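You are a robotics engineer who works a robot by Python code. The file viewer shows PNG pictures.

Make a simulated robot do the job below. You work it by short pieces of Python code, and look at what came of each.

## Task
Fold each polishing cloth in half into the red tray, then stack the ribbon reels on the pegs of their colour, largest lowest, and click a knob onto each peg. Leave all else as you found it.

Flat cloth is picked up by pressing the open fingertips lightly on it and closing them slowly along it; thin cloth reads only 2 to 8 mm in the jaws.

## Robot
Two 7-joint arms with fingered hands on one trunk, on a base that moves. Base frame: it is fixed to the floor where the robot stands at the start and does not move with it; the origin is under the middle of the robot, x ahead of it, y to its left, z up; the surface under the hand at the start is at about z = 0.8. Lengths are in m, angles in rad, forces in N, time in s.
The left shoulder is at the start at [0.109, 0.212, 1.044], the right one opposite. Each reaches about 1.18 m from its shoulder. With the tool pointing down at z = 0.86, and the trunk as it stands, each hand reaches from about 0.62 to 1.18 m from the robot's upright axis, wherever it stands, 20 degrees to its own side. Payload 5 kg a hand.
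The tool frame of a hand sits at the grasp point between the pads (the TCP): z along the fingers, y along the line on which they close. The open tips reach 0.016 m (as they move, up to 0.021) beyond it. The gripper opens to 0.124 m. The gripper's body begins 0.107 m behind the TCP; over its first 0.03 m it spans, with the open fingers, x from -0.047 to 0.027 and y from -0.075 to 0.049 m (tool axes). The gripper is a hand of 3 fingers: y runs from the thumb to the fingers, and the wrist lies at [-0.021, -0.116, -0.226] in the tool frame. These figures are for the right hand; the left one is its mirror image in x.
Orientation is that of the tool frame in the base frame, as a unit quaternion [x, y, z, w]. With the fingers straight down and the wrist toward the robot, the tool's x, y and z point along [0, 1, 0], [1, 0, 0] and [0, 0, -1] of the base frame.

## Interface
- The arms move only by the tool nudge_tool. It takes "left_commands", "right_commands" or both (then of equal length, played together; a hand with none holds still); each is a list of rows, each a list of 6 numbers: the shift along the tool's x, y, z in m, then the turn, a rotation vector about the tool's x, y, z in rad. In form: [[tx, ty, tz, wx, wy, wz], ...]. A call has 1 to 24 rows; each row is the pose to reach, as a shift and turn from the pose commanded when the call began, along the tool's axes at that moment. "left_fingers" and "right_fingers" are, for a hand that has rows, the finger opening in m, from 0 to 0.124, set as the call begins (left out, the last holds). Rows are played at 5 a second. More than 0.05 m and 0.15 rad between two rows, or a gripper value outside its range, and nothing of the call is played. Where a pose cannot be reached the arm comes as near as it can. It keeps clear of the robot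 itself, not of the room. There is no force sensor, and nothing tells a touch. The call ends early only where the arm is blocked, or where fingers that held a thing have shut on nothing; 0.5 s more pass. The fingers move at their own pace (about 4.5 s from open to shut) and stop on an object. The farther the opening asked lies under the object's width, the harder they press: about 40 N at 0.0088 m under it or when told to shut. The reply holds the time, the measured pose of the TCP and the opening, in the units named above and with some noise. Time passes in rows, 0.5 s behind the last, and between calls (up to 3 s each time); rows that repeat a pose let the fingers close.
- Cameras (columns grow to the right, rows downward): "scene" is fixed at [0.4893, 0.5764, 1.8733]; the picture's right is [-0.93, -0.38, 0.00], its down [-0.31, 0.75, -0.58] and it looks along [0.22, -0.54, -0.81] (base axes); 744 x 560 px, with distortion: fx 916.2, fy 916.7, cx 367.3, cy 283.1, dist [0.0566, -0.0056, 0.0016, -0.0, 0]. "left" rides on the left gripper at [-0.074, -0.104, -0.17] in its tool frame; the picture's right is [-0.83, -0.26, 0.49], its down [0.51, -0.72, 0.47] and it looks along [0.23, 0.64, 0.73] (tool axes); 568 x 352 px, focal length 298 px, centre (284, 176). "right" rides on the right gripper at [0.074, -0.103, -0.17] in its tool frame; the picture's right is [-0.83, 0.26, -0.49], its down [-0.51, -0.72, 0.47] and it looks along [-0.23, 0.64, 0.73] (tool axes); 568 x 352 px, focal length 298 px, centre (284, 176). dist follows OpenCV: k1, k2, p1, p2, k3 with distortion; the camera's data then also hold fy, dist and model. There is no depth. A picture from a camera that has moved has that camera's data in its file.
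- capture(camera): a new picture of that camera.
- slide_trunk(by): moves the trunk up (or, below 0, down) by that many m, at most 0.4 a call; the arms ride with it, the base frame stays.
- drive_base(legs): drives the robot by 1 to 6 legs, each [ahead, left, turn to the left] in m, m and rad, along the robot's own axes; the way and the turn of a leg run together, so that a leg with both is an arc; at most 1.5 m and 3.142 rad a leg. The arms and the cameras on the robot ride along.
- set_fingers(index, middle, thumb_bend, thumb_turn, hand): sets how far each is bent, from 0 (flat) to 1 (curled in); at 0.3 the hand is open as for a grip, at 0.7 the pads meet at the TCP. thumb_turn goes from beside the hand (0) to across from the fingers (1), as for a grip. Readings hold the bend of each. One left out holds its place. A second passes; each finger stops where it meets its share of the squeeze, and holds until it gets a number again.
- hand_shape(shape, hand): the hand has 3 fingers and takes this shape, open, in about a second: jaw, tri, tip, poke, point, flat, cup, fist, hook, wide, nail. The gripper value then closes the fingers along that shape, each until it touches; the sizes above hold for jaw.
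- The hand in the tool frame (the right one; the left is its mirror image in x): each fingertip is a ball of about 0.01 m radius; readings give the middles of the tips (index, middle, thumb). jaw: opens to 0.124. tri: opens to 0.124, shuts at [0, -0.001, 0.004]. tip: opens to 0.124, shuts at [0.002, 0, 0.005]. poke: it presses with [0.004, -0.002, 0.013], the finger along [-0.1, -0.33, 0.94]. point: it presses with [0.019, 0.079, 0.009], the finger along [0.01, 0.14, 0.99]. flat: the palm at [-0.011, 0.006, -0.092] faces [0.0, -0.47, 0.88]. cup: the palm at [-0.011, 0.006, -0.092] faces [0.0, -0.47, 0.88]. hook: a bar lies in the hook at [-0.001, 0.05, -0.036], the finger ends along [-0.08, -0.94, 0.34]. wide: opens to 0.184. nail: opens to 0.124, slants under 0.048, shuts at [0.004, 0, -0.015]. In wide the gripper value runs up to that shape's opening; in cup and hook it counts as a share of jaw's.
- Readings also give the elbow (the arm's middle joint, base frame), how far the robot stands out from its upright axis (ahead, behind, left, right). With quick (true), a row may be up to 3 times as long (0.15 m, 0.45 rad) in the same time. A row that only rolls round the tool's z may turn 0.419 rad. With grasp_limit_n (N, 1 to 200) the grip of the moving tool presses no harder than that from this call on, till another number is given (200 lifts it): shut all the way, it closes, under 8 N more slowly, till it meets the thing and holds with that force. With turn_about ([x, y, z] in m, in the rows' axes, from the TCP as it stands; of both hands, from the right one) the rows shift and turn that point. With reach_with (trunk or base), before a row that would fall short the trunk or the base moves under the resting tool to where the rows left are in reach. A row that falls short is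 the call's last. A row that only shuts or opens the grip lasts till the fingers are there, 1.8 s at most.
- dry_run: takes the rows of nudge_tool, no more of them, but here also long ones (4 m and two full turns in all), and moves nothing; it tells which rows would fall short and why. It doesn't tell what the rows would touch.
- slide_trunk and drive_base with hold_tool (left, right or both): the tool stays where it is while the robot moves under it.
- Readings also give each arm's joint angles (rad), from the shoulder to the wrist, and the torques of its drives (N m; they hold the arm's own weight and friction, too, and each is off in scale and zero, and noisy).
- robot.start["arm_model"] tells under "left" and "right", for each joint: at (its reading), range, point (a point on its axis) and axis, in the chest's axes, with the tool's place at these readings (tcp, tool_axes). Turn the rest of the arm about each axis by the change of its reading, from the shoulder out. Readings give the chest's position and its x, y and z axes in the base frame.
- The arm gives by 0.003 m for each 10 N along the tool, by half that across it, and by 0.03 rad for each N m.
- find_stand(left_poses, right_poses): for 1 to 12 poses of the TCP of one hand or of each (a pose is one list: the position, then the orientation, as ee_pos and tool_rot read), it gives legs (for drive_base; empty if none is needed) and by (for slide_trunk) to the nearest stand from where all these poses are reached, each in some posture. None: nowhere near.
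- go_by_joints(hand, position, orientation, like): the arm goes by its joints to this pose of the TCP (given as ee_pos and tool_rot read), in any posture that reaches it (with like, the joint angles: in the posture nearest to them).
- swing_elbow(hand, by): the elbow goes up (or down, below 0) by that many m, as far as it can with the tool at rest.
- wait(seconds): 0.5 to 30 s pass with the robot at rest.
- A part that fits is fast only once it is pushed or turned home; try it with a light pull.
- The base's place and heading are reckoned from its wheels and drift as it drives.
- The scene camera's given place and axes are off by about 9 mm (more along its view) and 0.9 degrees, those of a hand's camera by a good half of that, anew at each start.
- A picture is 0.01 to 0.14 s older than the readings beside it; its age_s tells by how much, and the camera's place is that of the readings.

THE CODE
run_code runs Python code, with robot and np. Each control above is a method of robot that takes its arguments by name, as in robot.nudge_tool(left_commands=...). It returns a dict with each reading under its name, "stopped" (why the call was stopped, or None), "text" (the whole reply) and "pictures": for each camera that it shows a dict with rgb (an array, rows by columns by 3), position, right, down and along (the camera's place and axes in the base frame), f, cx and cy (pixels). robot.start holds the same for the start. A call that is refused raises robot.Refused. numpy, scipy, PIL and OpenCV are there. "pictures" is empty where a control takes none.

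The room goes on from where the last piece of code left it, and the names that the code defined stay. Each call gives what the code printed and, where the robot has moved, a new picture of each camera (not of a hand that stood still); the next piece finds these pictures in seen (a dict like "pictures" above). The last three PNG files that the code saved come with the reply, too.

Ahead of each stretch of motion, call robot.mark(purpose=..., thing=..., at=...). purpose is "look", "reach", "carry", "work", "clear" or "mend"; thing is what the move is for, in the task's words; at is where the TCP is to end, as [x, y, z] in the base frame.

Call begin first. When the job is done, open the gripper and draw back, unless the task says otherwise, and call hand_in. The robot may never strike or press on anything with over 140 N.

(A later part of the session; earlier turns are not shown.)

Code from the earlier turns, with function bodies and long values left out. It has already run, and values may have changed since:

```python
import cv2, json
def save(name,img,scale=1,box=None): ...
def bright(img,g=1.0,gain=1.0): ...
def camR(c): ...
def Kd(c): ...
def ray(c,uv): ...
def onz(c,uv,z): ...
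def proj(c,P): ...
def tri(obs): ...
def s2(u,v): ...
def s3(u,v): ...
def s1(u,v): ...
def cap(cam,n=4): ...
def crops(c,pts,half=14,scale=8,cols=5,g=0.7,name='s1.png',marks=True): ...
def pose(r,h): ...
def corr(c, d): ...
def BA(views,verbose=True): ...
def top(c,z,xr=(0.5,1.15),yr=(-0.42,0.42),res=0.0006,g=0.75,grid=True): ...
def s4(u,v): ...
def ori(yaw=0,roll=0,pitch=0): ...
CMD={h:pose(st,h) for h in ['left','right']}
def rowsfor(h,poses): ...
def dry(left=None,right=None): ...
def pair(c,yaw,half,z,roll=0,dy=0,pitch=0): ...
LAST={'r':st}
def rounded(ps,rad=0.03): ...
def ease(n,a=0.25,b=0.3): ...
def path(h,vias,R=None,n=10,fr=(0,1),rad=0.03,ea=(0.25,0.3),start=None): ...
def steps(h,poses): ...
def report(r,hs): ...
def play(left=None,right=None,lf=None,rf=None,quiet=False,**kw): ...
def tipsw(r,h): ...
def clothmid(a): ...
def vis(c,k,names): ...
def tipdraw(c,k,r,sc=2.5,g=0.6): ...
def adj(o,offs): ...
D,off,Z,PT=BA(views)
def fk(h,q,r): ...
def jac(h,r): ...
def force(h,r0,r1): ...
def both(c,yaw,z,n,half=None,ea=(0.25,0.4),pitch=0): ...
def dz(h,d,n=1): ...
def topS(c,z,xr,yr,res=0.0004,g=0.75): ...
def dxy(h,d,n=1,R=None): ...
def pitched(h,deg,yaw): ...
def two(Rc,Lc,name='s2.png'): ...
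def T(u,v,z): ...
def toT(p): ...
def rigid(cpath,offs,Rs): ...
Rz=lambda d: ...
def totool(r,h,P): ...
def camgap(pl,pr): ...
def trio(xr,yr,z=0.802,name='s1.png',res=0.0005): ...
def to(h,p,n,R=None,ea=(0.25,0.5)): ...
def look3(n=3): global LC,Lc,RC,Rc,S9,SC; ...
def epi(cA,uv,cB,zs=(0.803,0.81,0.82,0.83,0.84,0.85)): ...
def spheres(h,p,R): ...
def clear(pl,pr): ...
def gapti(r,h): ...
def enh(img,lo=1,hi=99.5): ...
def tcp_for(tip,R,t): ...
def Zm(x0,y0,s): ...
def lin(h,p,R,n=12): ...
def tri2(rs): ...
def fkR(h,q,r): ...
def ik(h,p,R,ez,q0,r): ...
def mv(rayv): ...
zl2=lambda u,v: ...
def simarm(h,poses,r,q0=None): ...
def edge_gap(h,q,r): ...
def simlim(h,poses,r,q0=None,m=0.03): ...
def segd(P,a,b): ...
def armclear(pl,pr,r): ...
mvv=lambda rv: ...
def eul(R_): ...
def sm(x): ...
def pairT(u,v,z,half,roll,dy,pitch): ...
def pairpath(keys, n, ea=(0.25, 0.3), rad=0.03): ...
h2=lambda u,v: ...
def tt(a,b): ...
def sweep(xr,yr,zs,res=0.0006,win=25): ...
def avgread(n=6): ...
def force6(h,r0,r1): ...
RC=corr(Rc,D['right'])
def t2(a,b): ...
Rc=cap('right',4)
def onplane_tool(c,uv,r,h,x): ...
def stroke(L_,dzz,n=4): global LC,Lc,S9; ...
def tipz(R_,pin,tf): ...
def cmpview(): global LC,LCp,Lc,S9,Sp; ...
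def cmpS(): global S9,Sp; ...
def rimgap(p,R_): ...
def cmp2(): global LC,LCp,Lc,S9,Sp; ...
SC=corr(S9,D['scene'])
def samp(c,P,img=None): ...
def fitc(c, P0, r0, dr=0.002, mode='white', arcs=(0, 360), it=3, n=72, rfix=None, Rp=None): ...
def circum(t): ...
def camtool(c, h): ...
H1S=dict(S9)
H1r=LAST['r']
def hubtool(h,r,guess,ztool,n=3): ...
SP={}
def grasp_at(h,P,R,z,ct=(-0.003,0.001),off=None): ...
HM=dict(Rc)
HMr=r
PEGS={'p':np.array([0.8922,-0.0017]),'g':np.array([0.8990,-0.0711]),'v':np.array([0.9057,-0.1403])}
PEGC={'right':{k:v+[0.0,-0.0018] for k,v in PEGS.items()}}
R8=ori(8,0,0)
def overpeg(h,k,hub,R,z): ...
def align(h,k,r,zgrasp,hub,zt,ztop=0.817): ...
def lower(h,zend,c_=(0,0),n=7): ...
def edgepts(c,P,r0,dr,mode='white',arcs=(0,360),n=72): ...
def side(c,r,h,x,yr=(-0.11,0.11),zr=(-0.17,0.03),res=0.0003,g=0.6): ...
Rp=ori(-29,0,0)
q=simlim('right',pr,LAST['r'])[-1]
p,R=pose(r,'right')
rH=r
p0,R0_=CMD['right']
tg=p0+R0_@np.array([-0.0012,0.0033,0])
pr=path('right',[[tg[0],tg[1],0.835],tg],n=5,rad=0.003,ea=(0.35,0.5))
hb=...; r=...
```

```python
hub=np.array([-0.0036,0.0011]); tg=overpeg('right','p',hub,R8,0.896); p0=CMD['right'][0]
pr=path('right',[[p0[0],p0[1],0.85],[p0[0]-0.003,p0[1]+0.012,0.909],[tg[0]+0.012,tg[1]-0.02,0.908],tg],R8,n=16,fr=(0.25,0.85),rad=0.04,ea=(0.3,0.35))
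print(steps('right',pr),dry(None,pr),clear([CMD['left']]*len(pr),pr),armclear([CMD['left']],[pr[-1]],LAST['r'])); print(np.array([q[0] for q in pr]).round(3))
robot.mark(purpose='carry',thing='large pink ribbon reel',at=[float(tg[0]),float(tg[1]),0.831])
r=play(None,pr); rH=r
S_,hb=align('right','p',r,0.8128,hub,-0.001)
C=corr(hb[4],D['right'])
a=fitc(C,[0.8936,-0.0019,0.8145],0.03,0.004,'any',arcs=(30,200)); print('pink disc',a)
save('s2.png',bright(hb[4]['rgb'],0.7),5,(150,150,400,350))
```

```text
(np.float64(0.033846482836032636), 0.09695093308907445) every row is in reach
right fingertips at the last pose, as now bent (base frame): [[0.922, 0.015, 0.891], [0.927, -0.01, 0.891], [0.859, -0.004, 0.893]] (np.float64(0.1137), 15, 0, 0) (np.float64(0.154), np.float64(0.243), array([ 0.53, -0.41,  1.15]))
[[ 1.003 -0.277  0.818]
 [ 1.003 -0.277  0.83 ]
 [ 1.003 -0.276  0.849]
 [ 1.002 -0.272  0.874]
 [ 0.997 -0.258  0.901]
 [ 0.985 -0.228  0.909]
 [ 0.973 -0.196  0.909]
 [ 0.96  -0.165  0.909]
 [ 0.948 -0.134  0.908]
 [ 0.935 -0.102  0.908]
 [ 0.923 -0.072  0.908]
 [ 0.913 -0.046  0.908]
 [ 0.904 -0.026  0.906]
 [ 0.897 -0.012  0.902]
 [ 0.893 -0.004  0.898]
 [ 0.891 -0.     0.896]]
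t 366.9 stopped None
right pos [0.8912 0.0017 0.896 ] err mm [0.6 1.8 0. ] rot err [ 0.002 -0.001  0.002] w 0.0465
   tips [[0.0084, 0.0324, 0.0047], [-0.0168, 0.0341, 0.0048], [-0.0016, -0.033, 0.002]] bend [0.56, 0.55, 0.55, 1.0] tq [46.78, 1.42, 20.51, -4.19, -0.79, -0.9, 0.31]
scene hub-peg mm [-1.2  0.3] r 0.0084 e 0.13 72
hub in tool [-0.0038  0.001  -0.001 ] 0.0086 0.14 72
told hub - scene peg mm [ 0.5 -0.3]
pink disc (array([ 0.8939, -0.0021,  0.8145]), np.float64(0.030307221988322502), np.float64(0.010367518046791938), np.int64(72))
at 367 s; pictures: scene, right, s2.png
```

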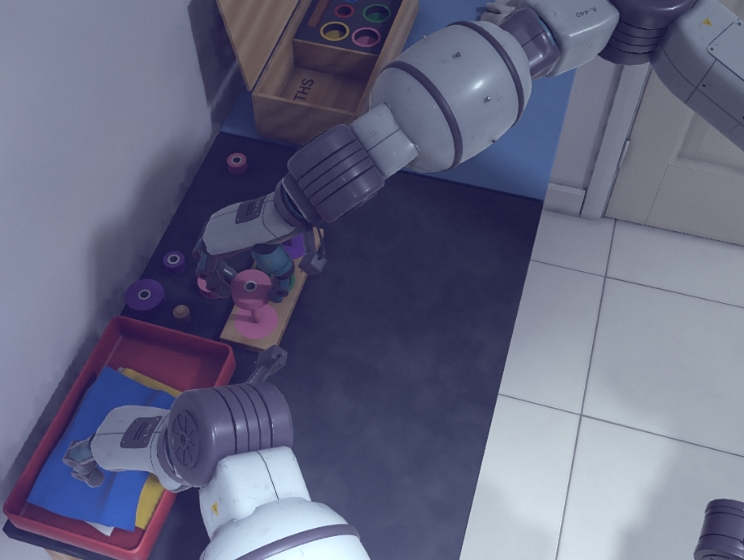

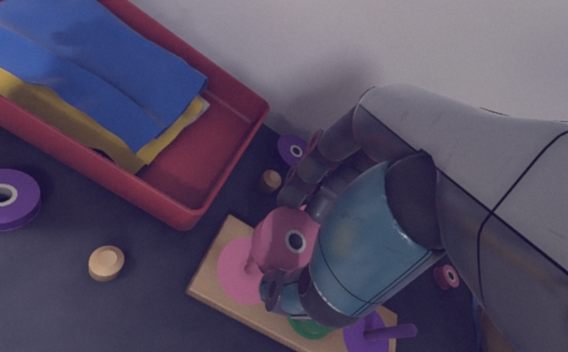

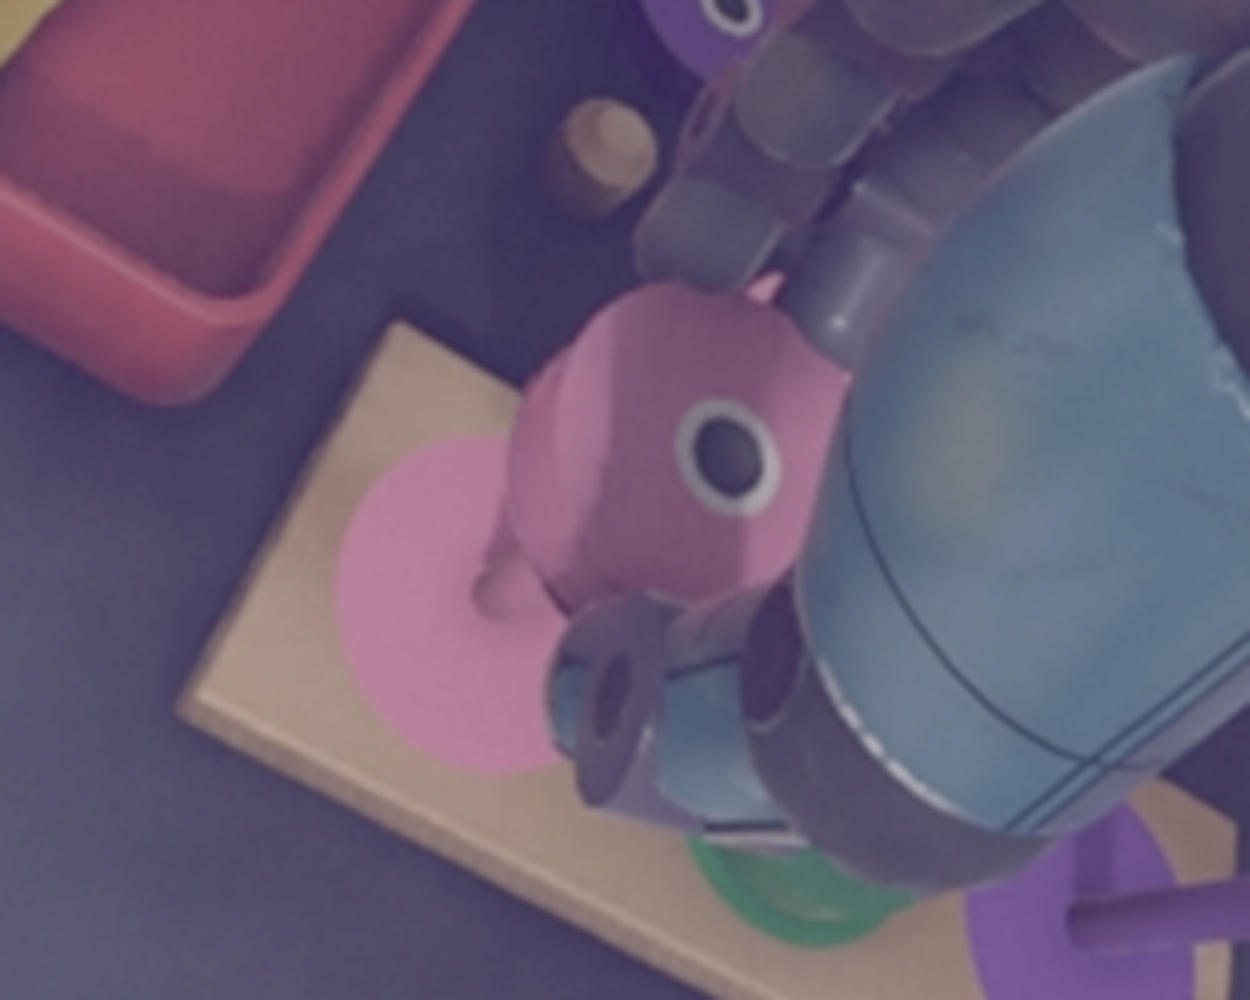

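```python
pr=lower('right',0.831,(0.0009,-0.0001),9); print([round(float(q[0][2]),4) for q in pr])
r=play(None,pr)
h1=hubtool('right',r,hub,-0.001); print(h1[:4], force('right',rH,r).round(1))
save('s2.png',bright(h1[4]['rgb'],0.7),5,(150,150,400,350))
```

```text
[0.8945, 0.8906, 0.8845, 0.8762, 0.8655, 0.853, 0.8414, 0.834, 0.831]
t 369.2 stopped None
right pos [0.8928 0.0011 0.8304] err mm [ 1.3  1.3 -0.6] rot err [ 0.004 -0.001  0.002] w 0.0442
   tips [[0.008, 0.0314, 0.0051], [-0.015, 0.0343, 0.0048], [-0.0002, -0.0323, 0.0041]] bend [0.55, 0.54, 0.56, 1.0] tq [47.45, 0.84, 20.33, -3.32, -0.86, -0.76, 0.31]
(array([-0.0031,  0.0004, -0.001 ]), np.float64(0.00852977138843043), np.float64(0.013314732181960408), np.int64(58)) [ 1.1  0.1 -0.7]
at 369 s; pictures: scene, right, s2.png
```

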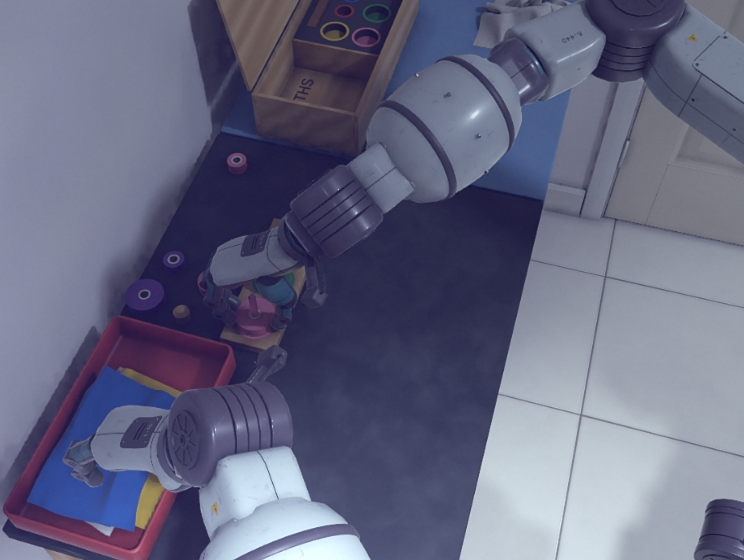

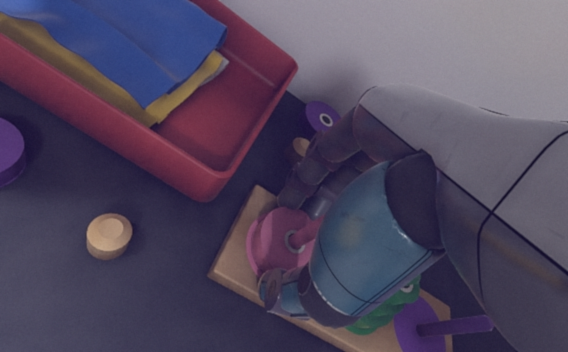

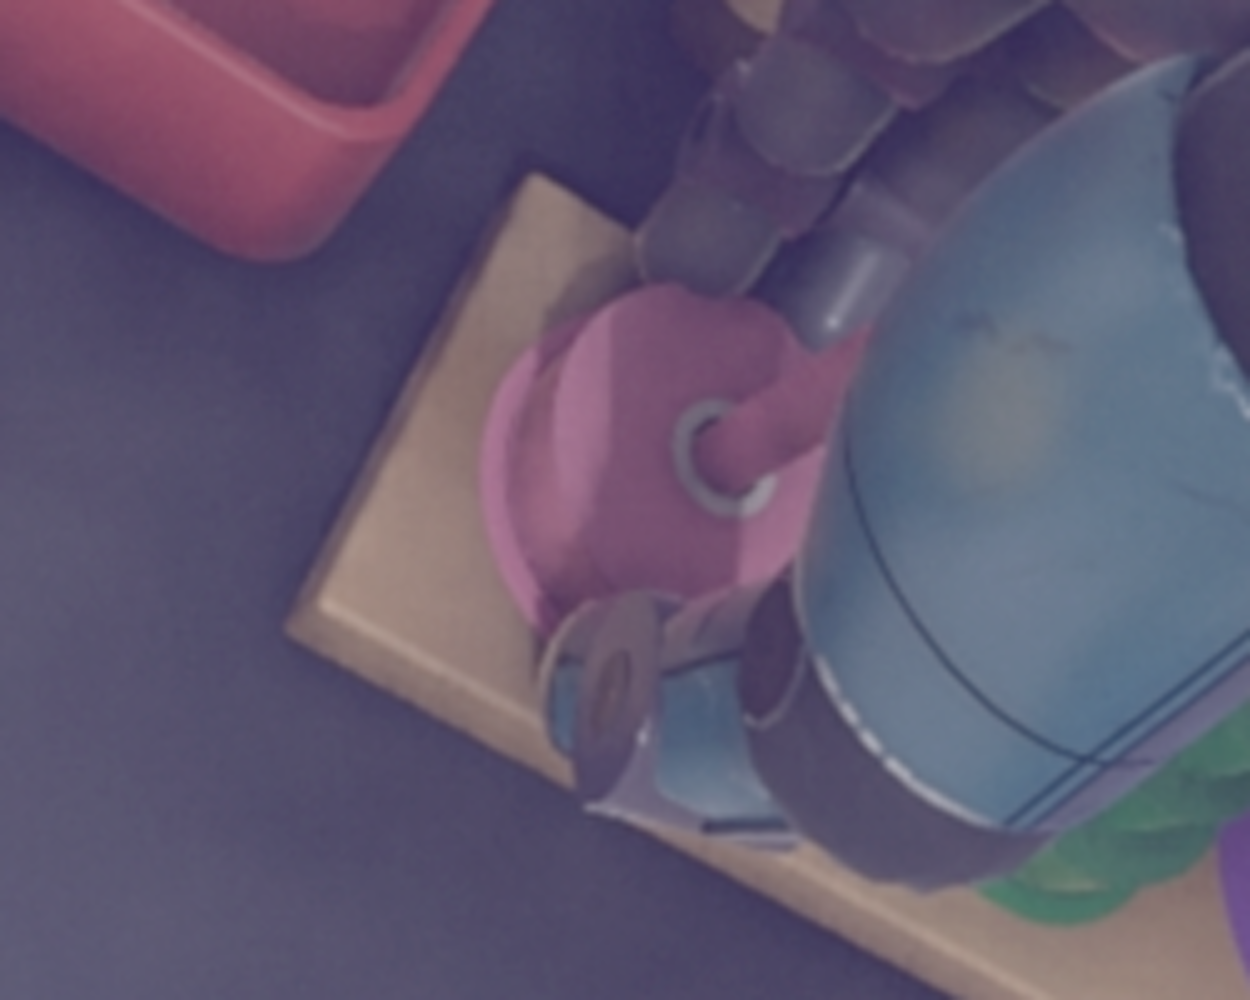

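```python
Rp=ori(-35,0,0); tg=grasp_at('right',SP['pM'],Rp,0.84,ct=(-0.003,0.001),off=np.array([-0.0003,-0.0035,0])); p0=CMD['right'][0]
pr=[CMD['right']]+path('right',[[p0[0],p0[1],0.906],[tg[0]-0.002,tg[1],0.904],tg],Rp,n=13,fr=(0.25,0.85),rad=0.025,ea=(0.3,0.35))
print(steps('right',pr),dry(None,pr)); print(np.array([np.r_[q[0],q[0]+q[1]@[0,-0.039,0.004]] for q in pr]).round(3))
print(clear([CMD['left']]*len(pr),pr))
robot.mark(purpose='reach',thing='medium pink ribbon reel',at=[float(tg[0]),float(tg[1]),0.813])
r=play(None,pr,rf=0.056)
look3(4); save('s2.png',bright(Rc['rgb'],0.7),2.5)
p,R=pose(r,'right')
for nm in ['pM','vS','vL']:
    a=fitc(RC,SP[nm]+[0.001,-0.002,-0.003],0.0085,0.003); print(nm,a,R.T@(a[0]-p))
```

```text
(np.float64(0.02398076980911436), 0.13867409971992348) every row is in reach
right fingertips at the last pose, as now bent (base frame): [[1.012, -0.051, 0.835], [1.001, -0.071, 0.835], [0.954, -0.02, 0.836]]
[[ 0.892 -0.     0.831  0.853 -0.006  0.827]
 [ 0.892 -0.     0.835  0.853 -0.006  0.831]
 [ 0.892 -0.     0.846  0.853 -0.006  0.842]
 [ 0.892 -0.     0.861  0.853 -0.006  0.857]
 [ 0.892 -0.     0.883  0.853 -0.006  0.879]
 [ 0.902 -0.005  0.903  0.863 -0.005  0.899]
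 [ 0.923 -0.015  0.905  0.884 -0.01   0.901]
 [ 0.945 -0.025  0.905  0.907 -0.015  0.901]
 [ 0.966 -0.035  0.902  0.93  -0.02   0.898]
 [ 0.979 -0.04   0.885  0.945 -0.02   0.881]
 [ 0.98  -0.041  0.866  0.948 -0.018  0.862]
 [ 0.98  -0.041  0.853  0.948 -0.018  0.849]
 [ 0.98  -0.041  0.844  0.948 -0.018  0.84 ]
 [ 0.98  -0.041  0.84   0.948 -0.018  0.836]]
(np.float64(0.1074), 5, 0, 0)
t 373.2 stopped None
right pos [ 0.9815 -0.0392  0.8397] err mm [ 1.1  1.4 -0.3] rot err [0.003 0.004 0.005] w 0.0558
   tips [[0.0077, 0.038, 0.0048], [-0.0151, 0.0379, 0.0047], [-0.0004, -0.0398, 0.0042]] bend [0.52, 0.52, 0.52, 1.0] tq [52.59, 2.93, 17.04, -4.61, -1.21, -0.25, 0.33]
pM (array([ 0.9818, -0.0412,  0.814 ]), np.float64(0.0085135134272613), np.float64(0.007008776710617885), np.int64(72)) [-0.0015  0.0015  0.0257]
vS (array([ 1.051 , -0.0534,  0.814 ]), np.float64(0.008663289979259607), np.float64(0.00818310012366038), np.int64(72)) [0.0279 0.0654 0.0254]
vL (array([1.0583, 0.0162, 0.814 ]), np.float64(0.008662567117481703), np.float64(0.0035052578606156737), np.int64(72)) [0.0893 0.0316 0.0256]
at 373 s; pictures: scene, right, s2.png
```

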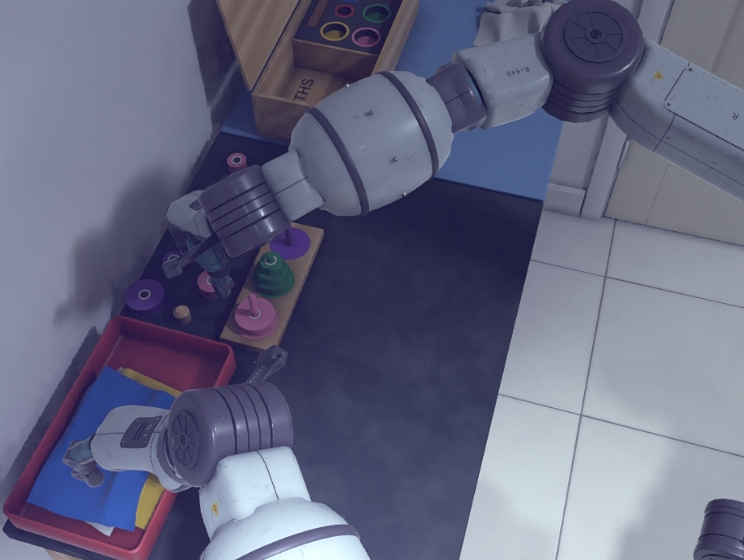

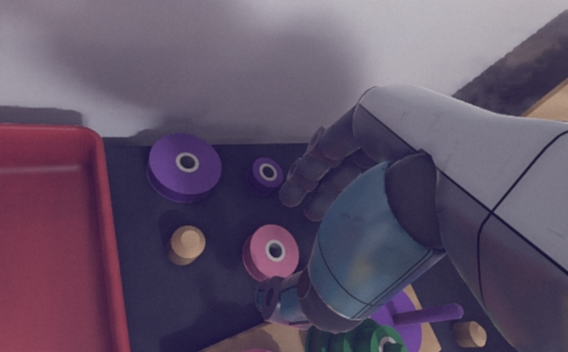

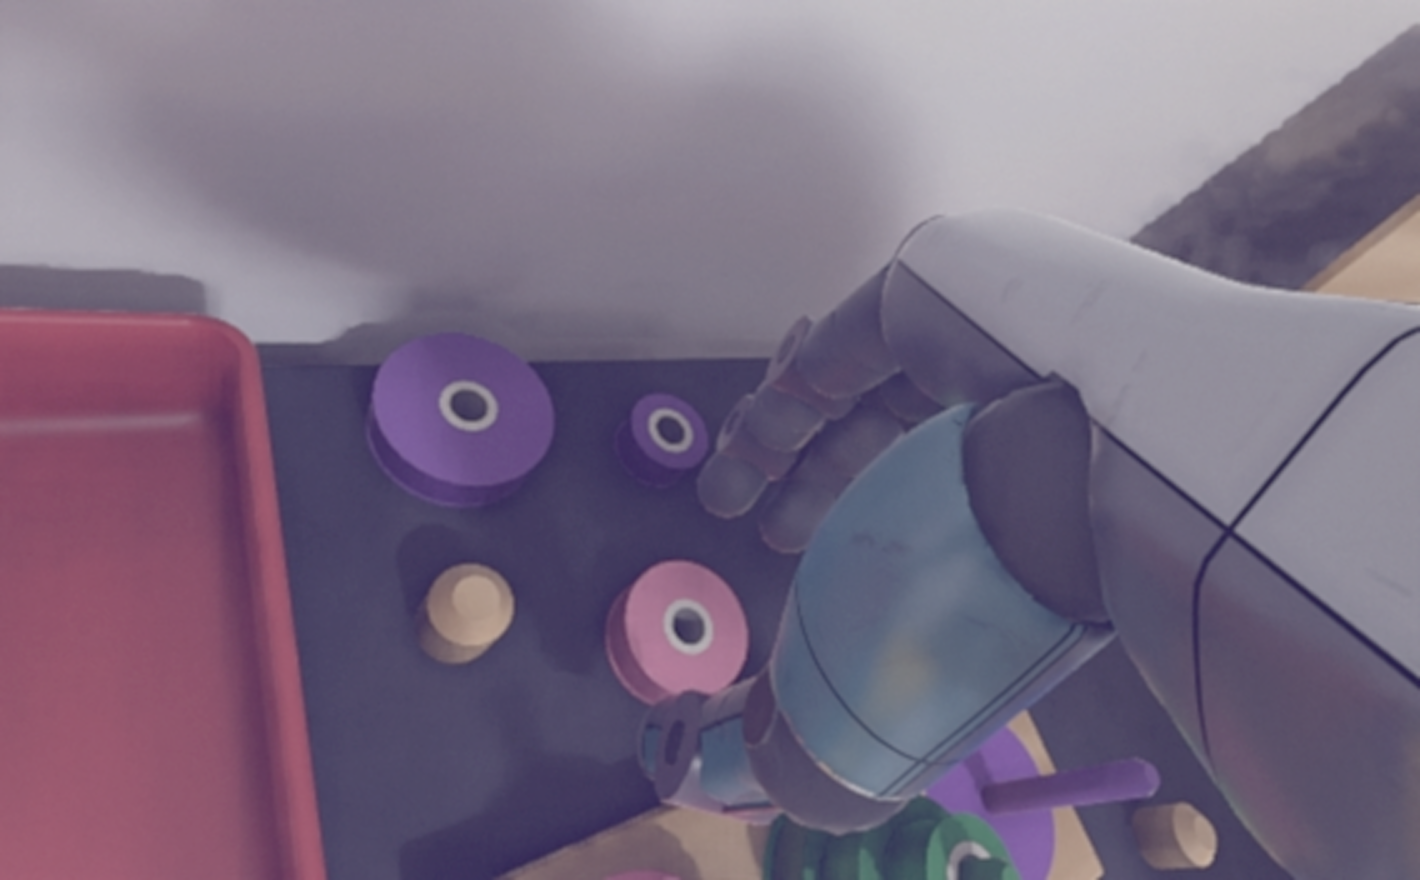

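```python
HP=dict(Rc); HPr=r
p0,R0_=CMD['right']; tg=p0+R0_@np.array([0.0013,0.001,0]); tg[2]=0.813
pr=path('right',[[tg[0],tg[1],0.834],tg],n=5,rad=0.004,ea=(0.35,0.5))
r1=play(None,pr,rf=0.045); print(force('right',HPr,r1).round(1))
r=play(None,[CMD['right']],rf=0.0,grasp_limit_n=8)
cc=circum(r['right_fingertips']); print(cc); hb=hubtool('right',r,(-0.003,0),-0.001,4); print(hb[:4]); zg=r['right_ee_pos'][2]
if 0.027<cc[1]<0.031 and np.linalg.norm(hb[0][:2]-[-0.0035,0.0005])<0.004:
    PEGC['right']['p']=PEGS['p']+[0.0008,-0.0019]
    hub=hb[0][:2]; tg=overpeg('right','p',hub,R8,0.896); p0=CMD['right'][0]
    pr=path('right',[[p0[0],p0[1],0.91],[tg[0]+0.018,tg[1]-0.008,0.907],tg],R8,n=12,fr=(0.3,0.95),rad=0.03,ea=(0.3,0.4))
    print(steps('right',pr)); print(np.array([np.r_[q[0],q[0]+q[1]@[0,-0.029,0.004]] for q in pr]).round(3))
    robot.mark(purpose='carry',thing='medium pink ribbon reel',at=[float(tg[0]),float(tg[1]),0.848])
    r=play(None,pr); rH=r
    S_,hb=align('right','p',r,zg,hub,-0.001)
save('s2.png',bright(hb[4]['rgb'],0.7),5,(150,150,400,350))
```

```text
t 374.5 stopped None
right pos [ 0.9833 -0.0388  0.8126] err mm [ 1.3  1.3 -0.4] rot err [0.002 0.001 0.008] w 0.0462
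   tips [[0.0079, 0.0321, 0.0051], [-0.0149, 0.032, 0.0044], [-0.0008, -0.0336, 0.0037]] bend [0.56, 0.56, 0.55, 1.0] tq [52.26, 2.5, 16.53, -4.47, -1.24, -0.23, 0.38]
[-0.2 -0.1  0.5]
t 375.8 stopped None
right pos [ 0.9833 -0.0388  0.8127] err mm [ 1.3  1.3 -0.3] rot err [0.002 0.001 0.008] w 0.036
   tips [[0.0075, 0.0268, 0.0035], [-0.0155, 0.0277, 0.0048], [-0.0001, -0.0267, 0.0027]] bend [0.59, 0.58, 0.59, 1.0] tq [51.95, 2.75, 16.56, -4.93, -1.17, -0.18, 0.38]
(array([-0.005 ,  0.0013]), np.float64(0.028416586620321864))
(array([-0.0035,  0.0017, -0.001 ]), np.float64(0.008509144324447568), np.float64(0.007250382002327652), np.int64(72))
(np.float64(0.023207290666726017), 0.14384368405244605)
[[ 0.982 -0.04   0.817  0.958 -0.023  0.813]
 [ 0.982 -0.04   0.828  0.958 -0.023  0.824]
 [ 0.982 -0.04   0.845  0.958 -0.023  0.841]
 [ 0.982 -0.04   0.867  0.958 -0.023  0.863]
 [ 0.981 -0.04   0.89   0.955 -0.026  0.886]
 [ 0.968 -0.034  0.907  0.941 -0.024  0.903]
 [ 0.947 -0.025  0.909  0.918 -0.019  0.905]
 [ 0.927 -0.016  0.907  0.898 -0.014  0.903]
 [ 0.911 -0.009  0.905  0.882 -0.011  0.901]
 [ 0.9   -0.004  0.901  0.871 -0.008  0.897]
 [ 0.894 -0.002  0.898  0.865 -0.006  0.894]
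 [ 0.891 -0.     0.896  0.862 -0.004  0.892]]
t 378.6 stopped None
right pos [0.8915 0.0004 0.8959] err mm [ 0.6  0.8 -0.1] rot err [0.004 0.005 0.003] w 0.0337
   tips [[0.0091, 0.0243, 0.0036], [-0.0155, 0.0277, 0.0048], [0.001, -0.0256, 0.0024]] bend [0.61, 0.58, 0.6, 1.0] tq [47.09, 1.23, 20.31, -4.43, -0.84, -0.89, 0.28]
scene hub-peg mm [-0.1 -4.6] r 0.0084 e 0.09 72
hub in tool [-0.0078  0.0014 -0.001 ] 0.0085 0.08 72
told hub - scene peg mm [ 1.8 -5.4]
at 379 s; pictures: scene, right, s2.png
```

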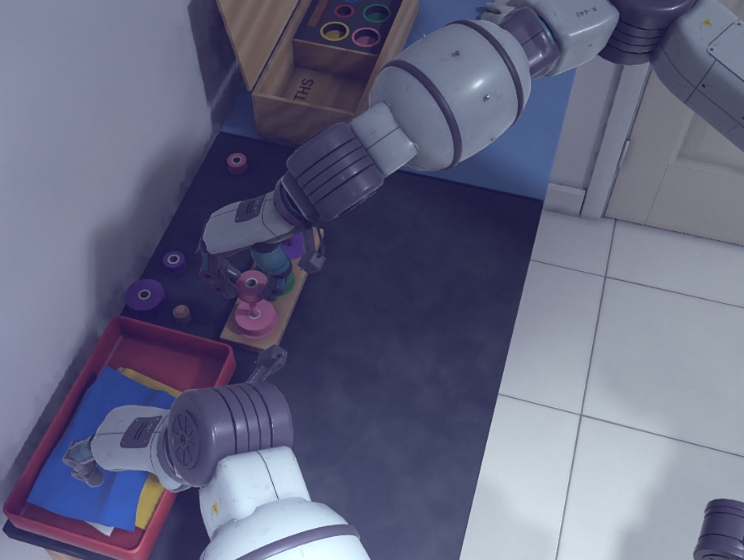

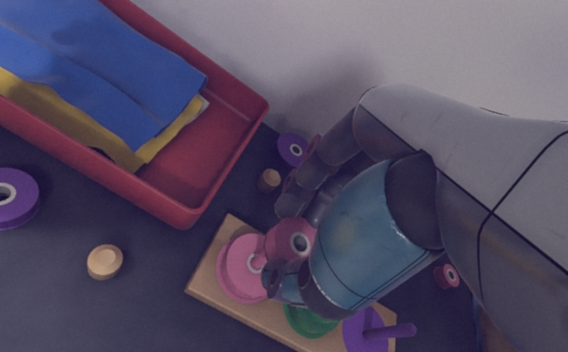

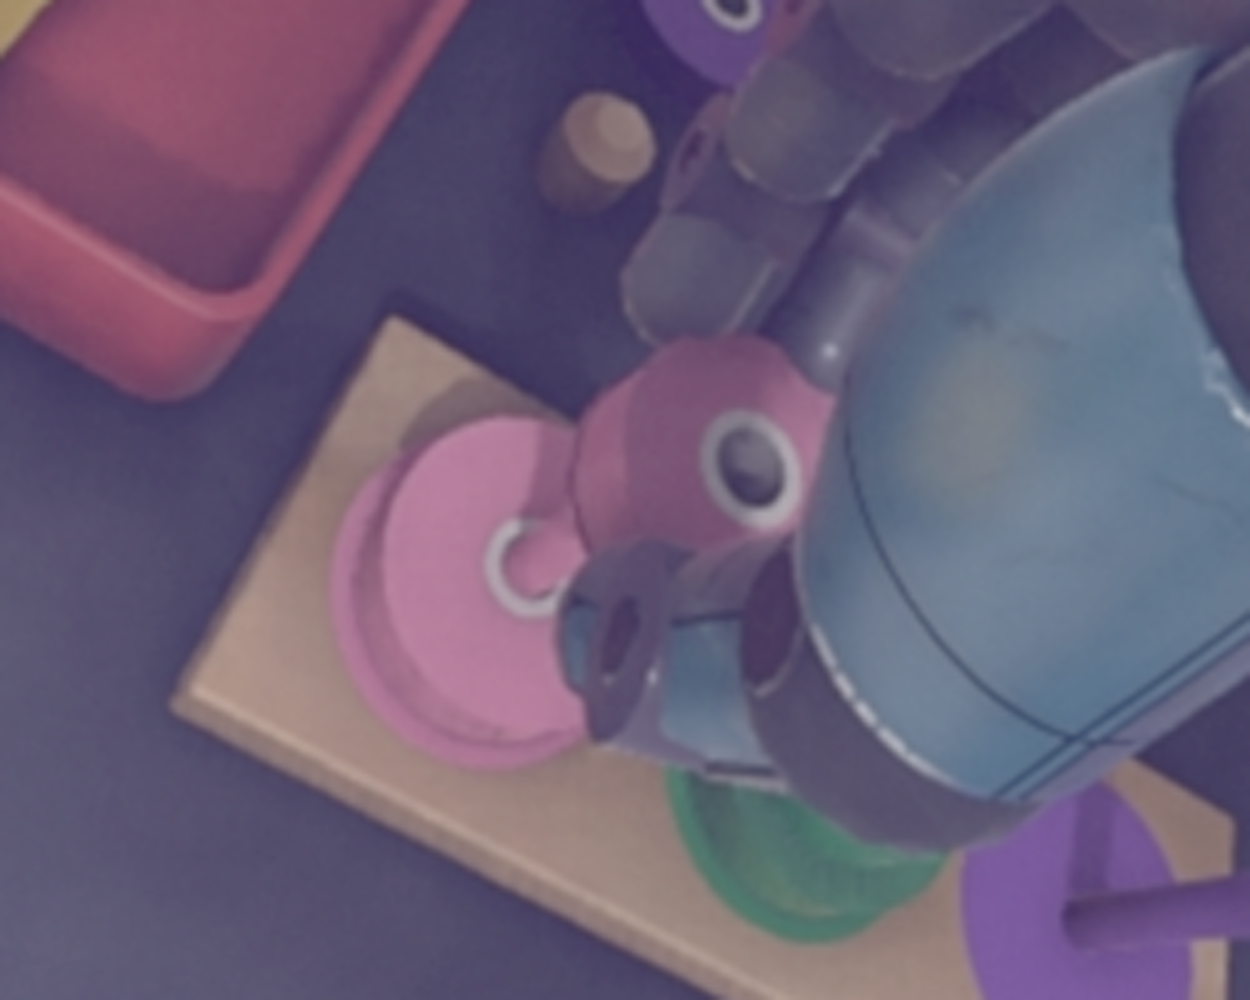

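```python
def seat(h,c_,zend,hb,rH,zt=-0.001,n2=4,pre=(0.0005,0.003,0.008,0.0135)):
    p0,R0_=CMD[h]; c3=np.r_[c_,0]
    r=play(**{h:[(p0+c3+[0,0,-d],R0_) for d in pre]})
    h1=hubtool(h,r,hb[0][:2],zt); F=force(h,rH,r); print(h1[:4], F.round(1))
    if np.linalg.norm(h1[0]-hb[0])<0.0015 and abs(F[2])<3:
        r=play(**{h:to(h,CMD[h][0]*[1,1,0]+[0,0,zend],n2,ea=(0.3,0.5))})
        h1=hubtool(h,r,hb[0][:2],zt); F=force(h,rH,r); print(h1[:4], F.round(1))
    else: print('NOT lowered further')
    save('s2.png',bright(h1[4]['rgb'],0.7),5,(150,150,400,350))
    return r
r=seat('right',(-0.0002,0.0043),0.8475,hb,rH)
```

```text
t 379.7 stopped None
right pos [0.8914 0.0049 0.8824] err mm [ 0.7  1.  -0.1] rot err [0.002 0.006 0.003] w 0.0337
   tips [[0.0091, 0.0243, 0.0036], [-0.0155, 0.0277, 0.0048], [0.001, -0.0256, 0.0024]] bend [0.61, 0.58, 0.6, 1.0] tq [47.52, 1.69, 20.47, -3.88, -0.79, -0.87, 0.38]
(array([-0.0079,  0.001 , -0.001 ]), np.float64(0.008523883962984263), np.float64(0.13219342776379323), np.int64(72)) [ 0.9  0.4 -0.7]
t 380.9 stopped None
right pos [0.8916 0.0052 0.8474] err mm [ 0.9  1.3 -0.1] rot err [0.002 0.006 0.003] w 0.0337
   tips [[0.0091, 0.0243, 0.0036], [-0.0155, 0.0277, 0.0048], [0.001, -0.0256, 0.0024]] bend [0.61, 0.58, 0.6, 1.0] tq [46.84, 1.52, 20.2, -3.44, -0.81, -0.88, 0.37]
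(array([-0.0081,  0.0018, -0.001 ]), np.float64(0.008545053196147675), np.float64(0.11566078901767592), np.int64(59)) [0.8 0.1 0. ]
at 381 s; pictures: scene, right, s2.png
```

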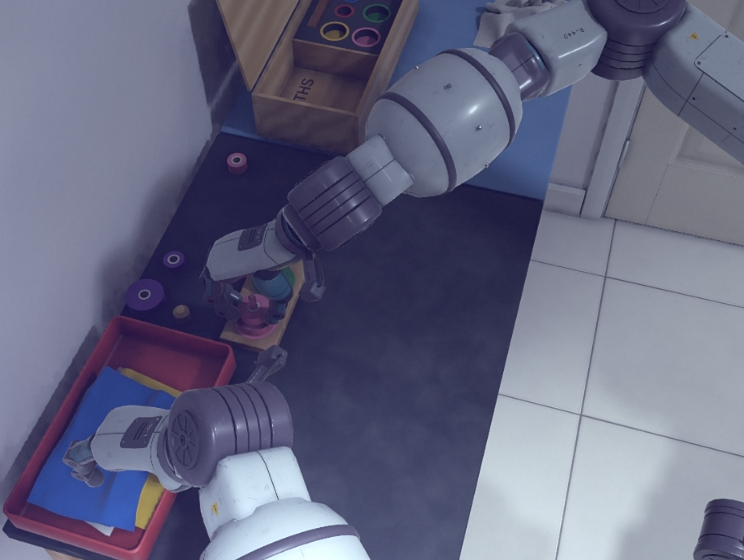

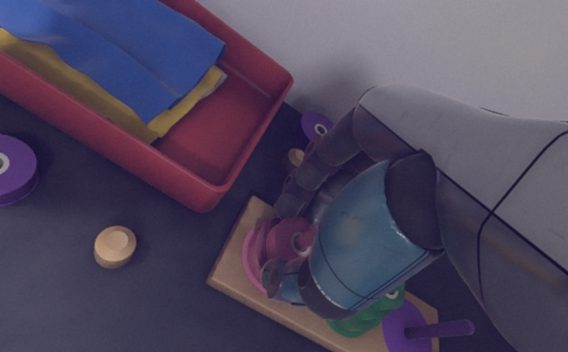

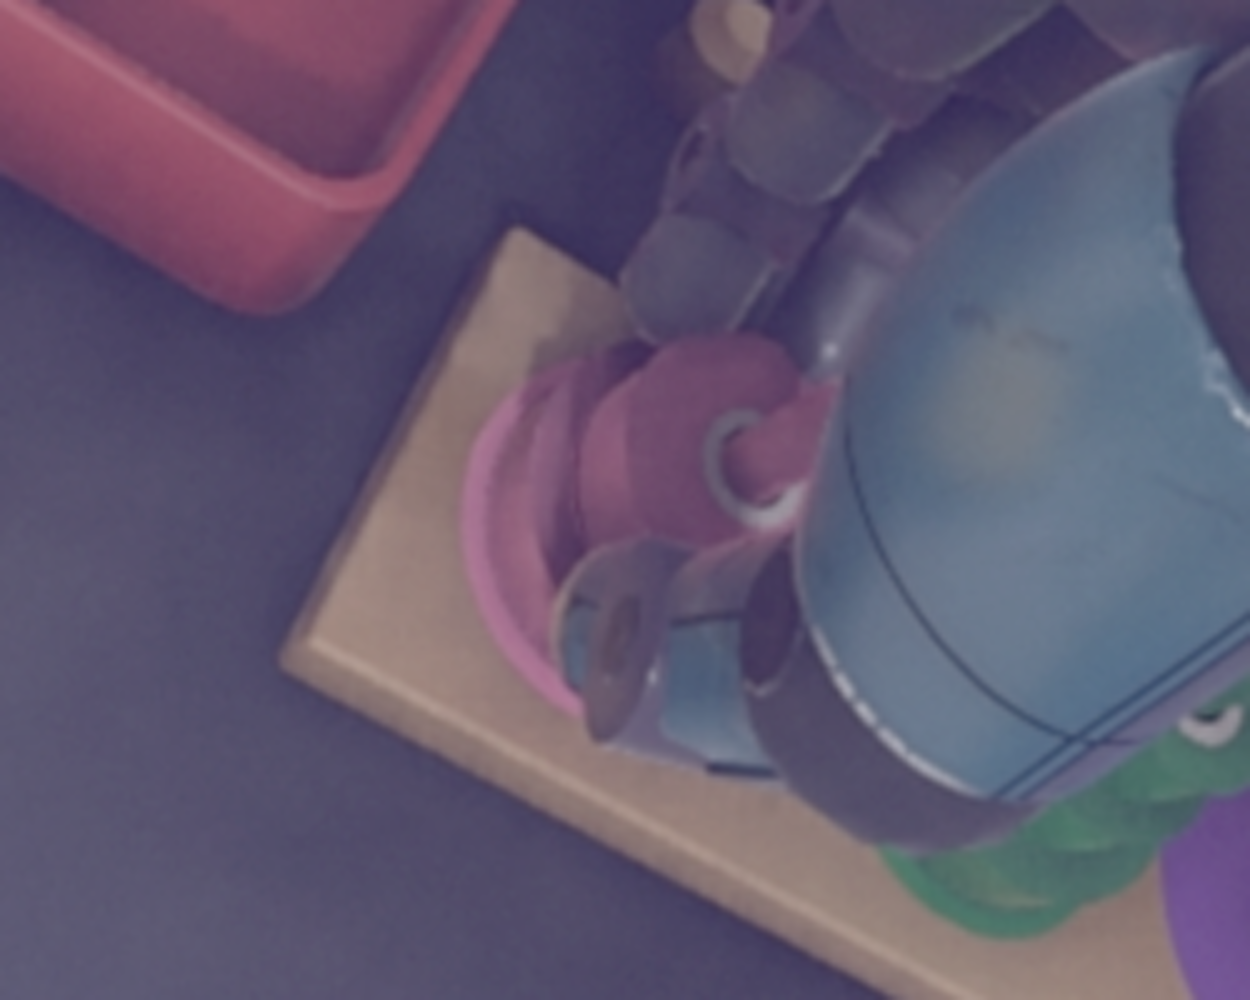

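```python
R5=ori(3,0,0)
tg=grasp_at('right',SP['pS'],R5,0.813,ct=(-0.005,0.0005),off=np.array([-0.0018,-0.0036,0])); p0=CMD['right'][0]
pr=[CMD['right']]+path('right',[[p0[0],p0[1],0.908],[tg[0]-0.016,tg[1]+0.025,0.9],tg+[0,0,0.035],tg],R5,n=18,rad=0.028,ea=(0.3,0.35))
print(steps('right',pr)); d=dry(None,pr); print(d); print(np.array([q[0] for q in pr]).round(3))
if d.startswith('every row'):
    robot.mark(purpose='reach',thing='small pink ribbon reel',at=list(map(float,tg)))
    r=play(None,pr,rf=0.044)
    hb=hubtool('right',r,(-0.005,0),-0.001,3); print(hb[:4])
    if np.linalg.norm(hb[0][:2]-[-0.005,0.0005])<0.003:
        r=play(None,[CMD['right']],rf=0.0,grasp_limit_n=8); zg=r['right_ee_pos'][2]
        print(circum(r['right_fingertips'])); hb=hubtool('right',r,(-0.005,0),-0.001,4); print(hb[:4])
    save('s2.png',bright(hb[4]['rgb'],0.7),5,(200,150,400,350))
```

```text
(np.float64(0.03322880654211495), 0.006987454637050579)
every row is in reach
right fingertips at the last pose, as now bent (base frame): [[1.075, -0.245, 0.809], [1.08, -0.27, 0.808], [1.026, -0.256, 0.81]]
[[ 0.891  0.004  0.848]
 [ 0.891  0.004  0.852]
 [ 0.891  0.004  0.863]
 [ 0.891  0.004  0.88 ]
 [ 0.894 -0.002  0.9  ]
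 [ 0.908 -0.024  0.907]
 [ 0.925 -0.052  0.906]
 [ 0.942 -0.081  0.905]
 [ 0.959 -0.109  0.904]
 [ 0.976 -0.138  0.903]
 [ 0.993 -0.166  0.902]
 [ 1.011 -0.194  0.901]
 [ 1.028 -0.222  0.898]
 [ 1.04  -0.242  0.88 ]
 [ 1.046 -0.251  0.859]
 [ 1.049 -0.256  0.841]
 [ 1.05  -0.257  0.827]
 [ 1.05  -0.258  0.817]
 [ 1.05  -0.258  0.813]]
t 385.9 stopped None
right pos [ 1.0519 -0.2561  0.8132] err mm [2.2 1.4 0.2] rot err [0.001 0.001 0.004] w 0.0442
   tips [[0.0093, 0.031, 0.0035], [-0.0164, 0.0314, 0.0049], [0.0003, -0.0311, 0.0033]] bend [0.56, 0.55, 0.56, 1.0] tq [52.06, 1.01, 16.85, -1.56, -0.3, -1.43, 0.38]
(array([-0.0055, -0.0006, -0.001 ]), np.float64(0.008485524902270614), np.float64(0.00774577145841622), np.int64(72))
t 388.8 stopped None
right pos [ 1.0517 -0.2561  0.8129] err mm [ 2.   1.4 -0.1] rot err [0.001 0.001 0.004] w 0.0122
   tips [[0.0088, 0.0026, 0.0045], [-0.0154, 0.0204, 0.0054], [-0.0006, -0.0211, 0.0033]] bend [0.71, 0.63, 0.63, 1.0] tq [51.69, 0.51, 16.79, -1.98, -0.23, -1.36, 0.34]
(array([-0.0134, -0.0023]), np.float64(0.022775674118982438))
(array([-0.0073,  0.0009, -0.001 ]), np.float64(0.009692925692373695), np.float64(0.9268977139838168), np.int64(56))
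at 389 s; pictures: scene, right, s2.png
```

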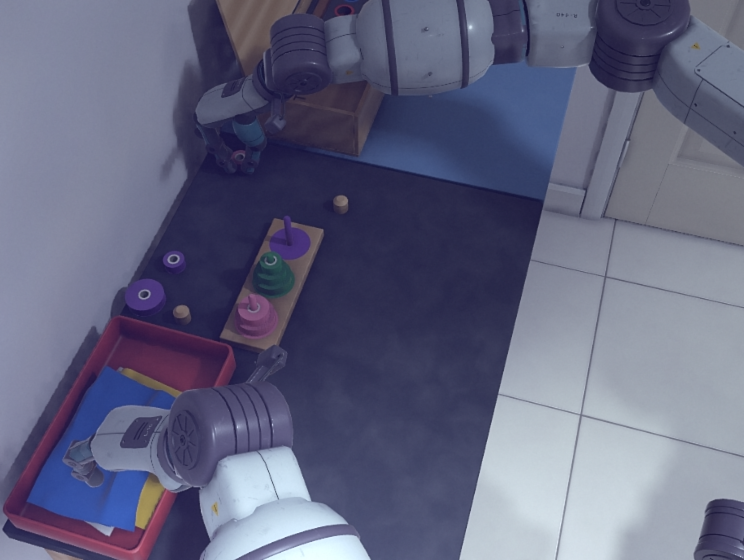

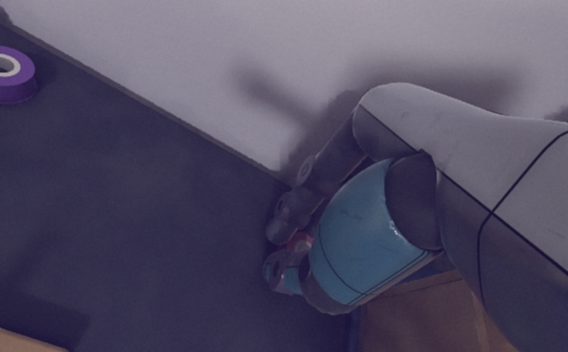

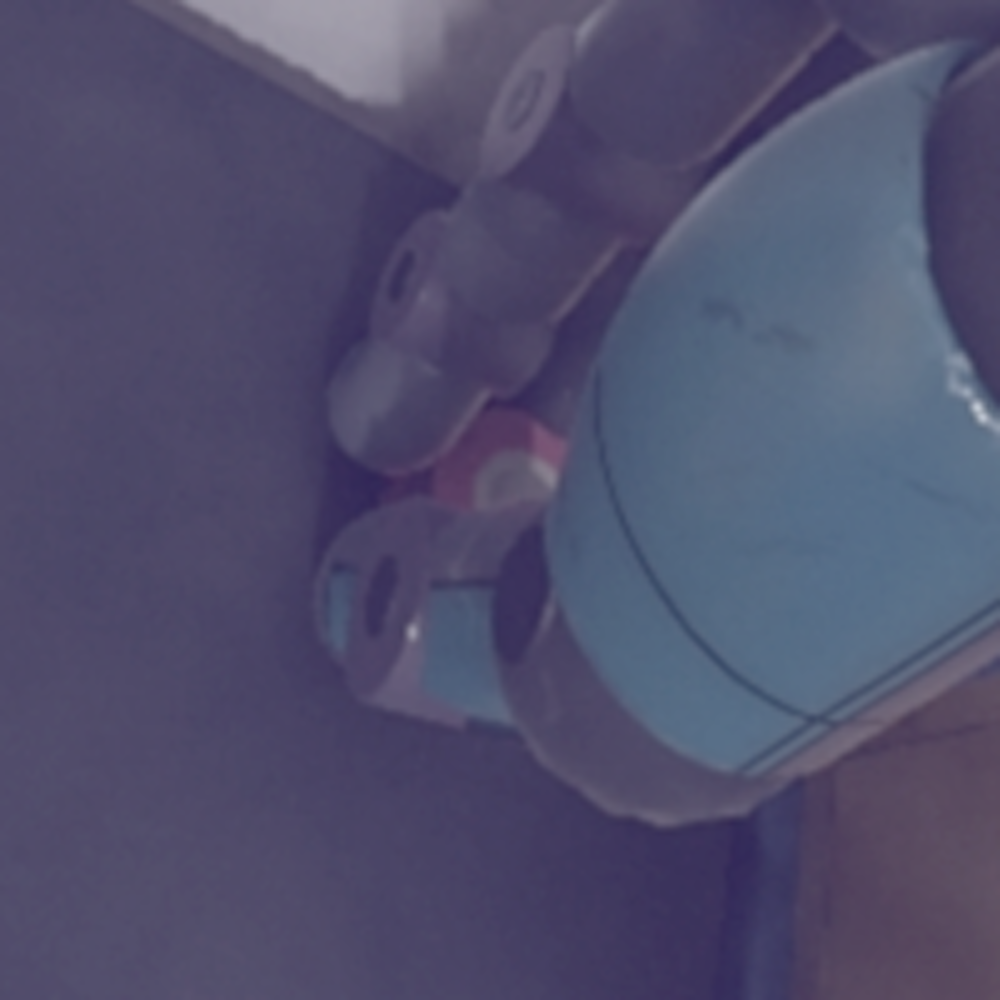

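```python
S_=corr(cap('scene',8),D['scene']); p,R=pose(r,'right')
a=fitc(S_,[1.051,-0.267,0.817],0.0085,0.003); print(a, a[0]-SP['pS'])
C=corr(cap('right',8),D['right']); Ph=p+R@np.array([-0.0134,-0.0023,-0.001])
ims=[top(C,Ph[2],(Ph[0]-0.03,Ph[0]+0.03),(Ph[1]-0.03,Ph[1]+0.03),0.0001,0.5,False),top(S_,0.817,(a[0][0]-0.03,a[0][0]+0.03),(a[0][1]-0.03,a[0][1]+0.03),0.0001,0.55,False)]
ims=[im[:600,:600].copy() for im in ims]
for im in ims:
    cv2.circle(im,(300,300),85,(255,0,0),1); cv2.circle(im,(300,300),143,(255,0,0),1)
save('s1.png',np.hstack(ims))
```

```text
(array([ 1.0503, -0.2664,  0.817 ]), np.float64(0.008497886645426877), np.float64(0.29082472962326744), np.int64(72)) [-0.0019 -0.0076  0.    ]
at 389 s; pictures: s1.png
```

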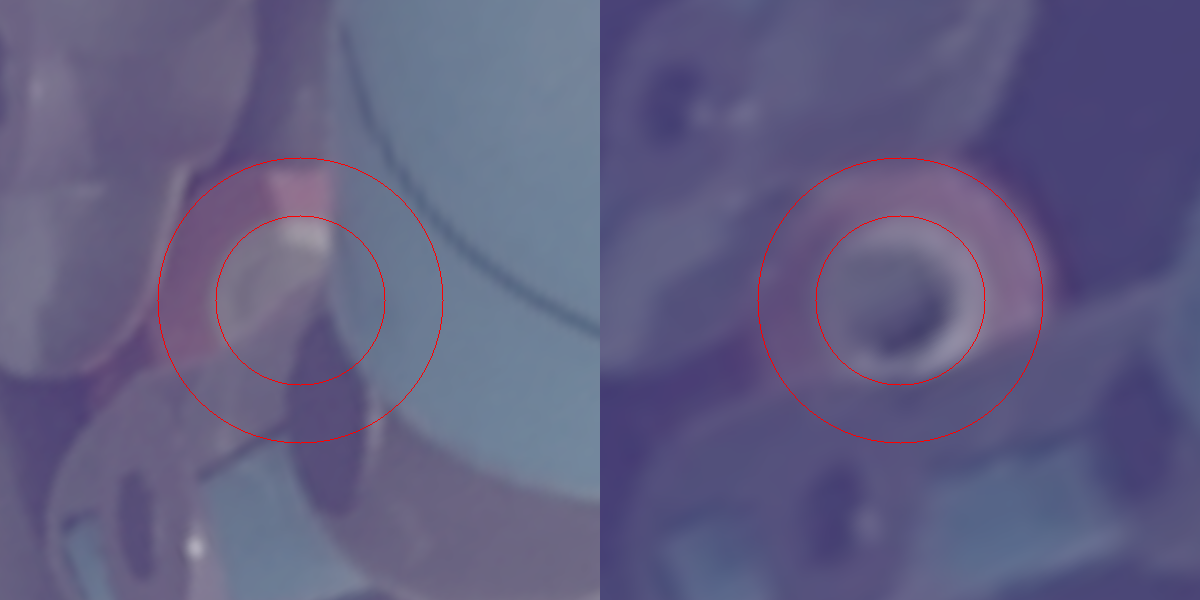

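```python
p0,R0_=CMD['right']; tg=p0+R0_@np.array([-0.011,-0.0026,0])
robot.mark(purpose='mend',thing='small pink ribbon reel',at=list(map(float,tg)))
r=play(None,[CMD['right']]*3+to('right',tg,4,ea=(0.6,0.3)),rf=0.036)
hb=hubtool('right',r,(-0.003,0),-0.001,3); print(hb[:4])
if np.linalg.norm(hb[0][:2]-[-0.0025,0.0003])<0.0025:
    r=play(None,[CMD['right']],rf=0.016,grasp_limit_n=8); zg=r['right_ee_pos'][2]
    print(circum(r['right_fingertips'])); hb=hubtool('right',r,(-0.004,0),-0.001,4); print(hb[:4])
save('s2.png',bright(hb[4]['rgb'],0.7),5,(200,150,400,350))
```

```text
t 391.8 stopped None
right pos [ 1.0496 -0.2675  0.8129] err mm [ 2.   1.1 -0.1] rot err [0.001 0.001 0.004] w 0.0366
   tips [[0.0077, 0.0271, 0.005], [-0.0157, 0.0283, 0.0053], [-0.0002, -0.0291, 0.0034]] bend [0.59, 0.58, 0.58, 1.0] tq [51.23, -0.79, 17.58, -2.23, -0.17, -1.27, 0.31]
(array([-0.0032, -0.0007, -0.001 ]), np.float64(0.00849411175044754), np.float64(0.003786088610409355), np.int64(72))
t 393.1 stopped None
right pos [ 1.0496 -0.2671  0.8129] err mm [ 2.   1.5 -0.1] rot err [0.001 0.001 0.004] w 0.0234
   tips [[0.0088, 0.0195, 0.0057], [-0.0161, 0.0212, 0.0055], [0.0002, -0.022, 0.0024]] bend [0.64, 0.63, 0.62, 1.0] tq [51.6, 0.65, 17.11, -1.83, -0.22, -1.27, 0.33]
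(array([-0.005 ,  0.0007]), np.float64(0.023302115191004585))
(array([-0.0039,  0.0004, -0.001 ]), np.float64(0.008568605644721583), np.float64(0.1465135358328703), np.int64(71))
at 393 s; pictures: scene, right, s2.png
```

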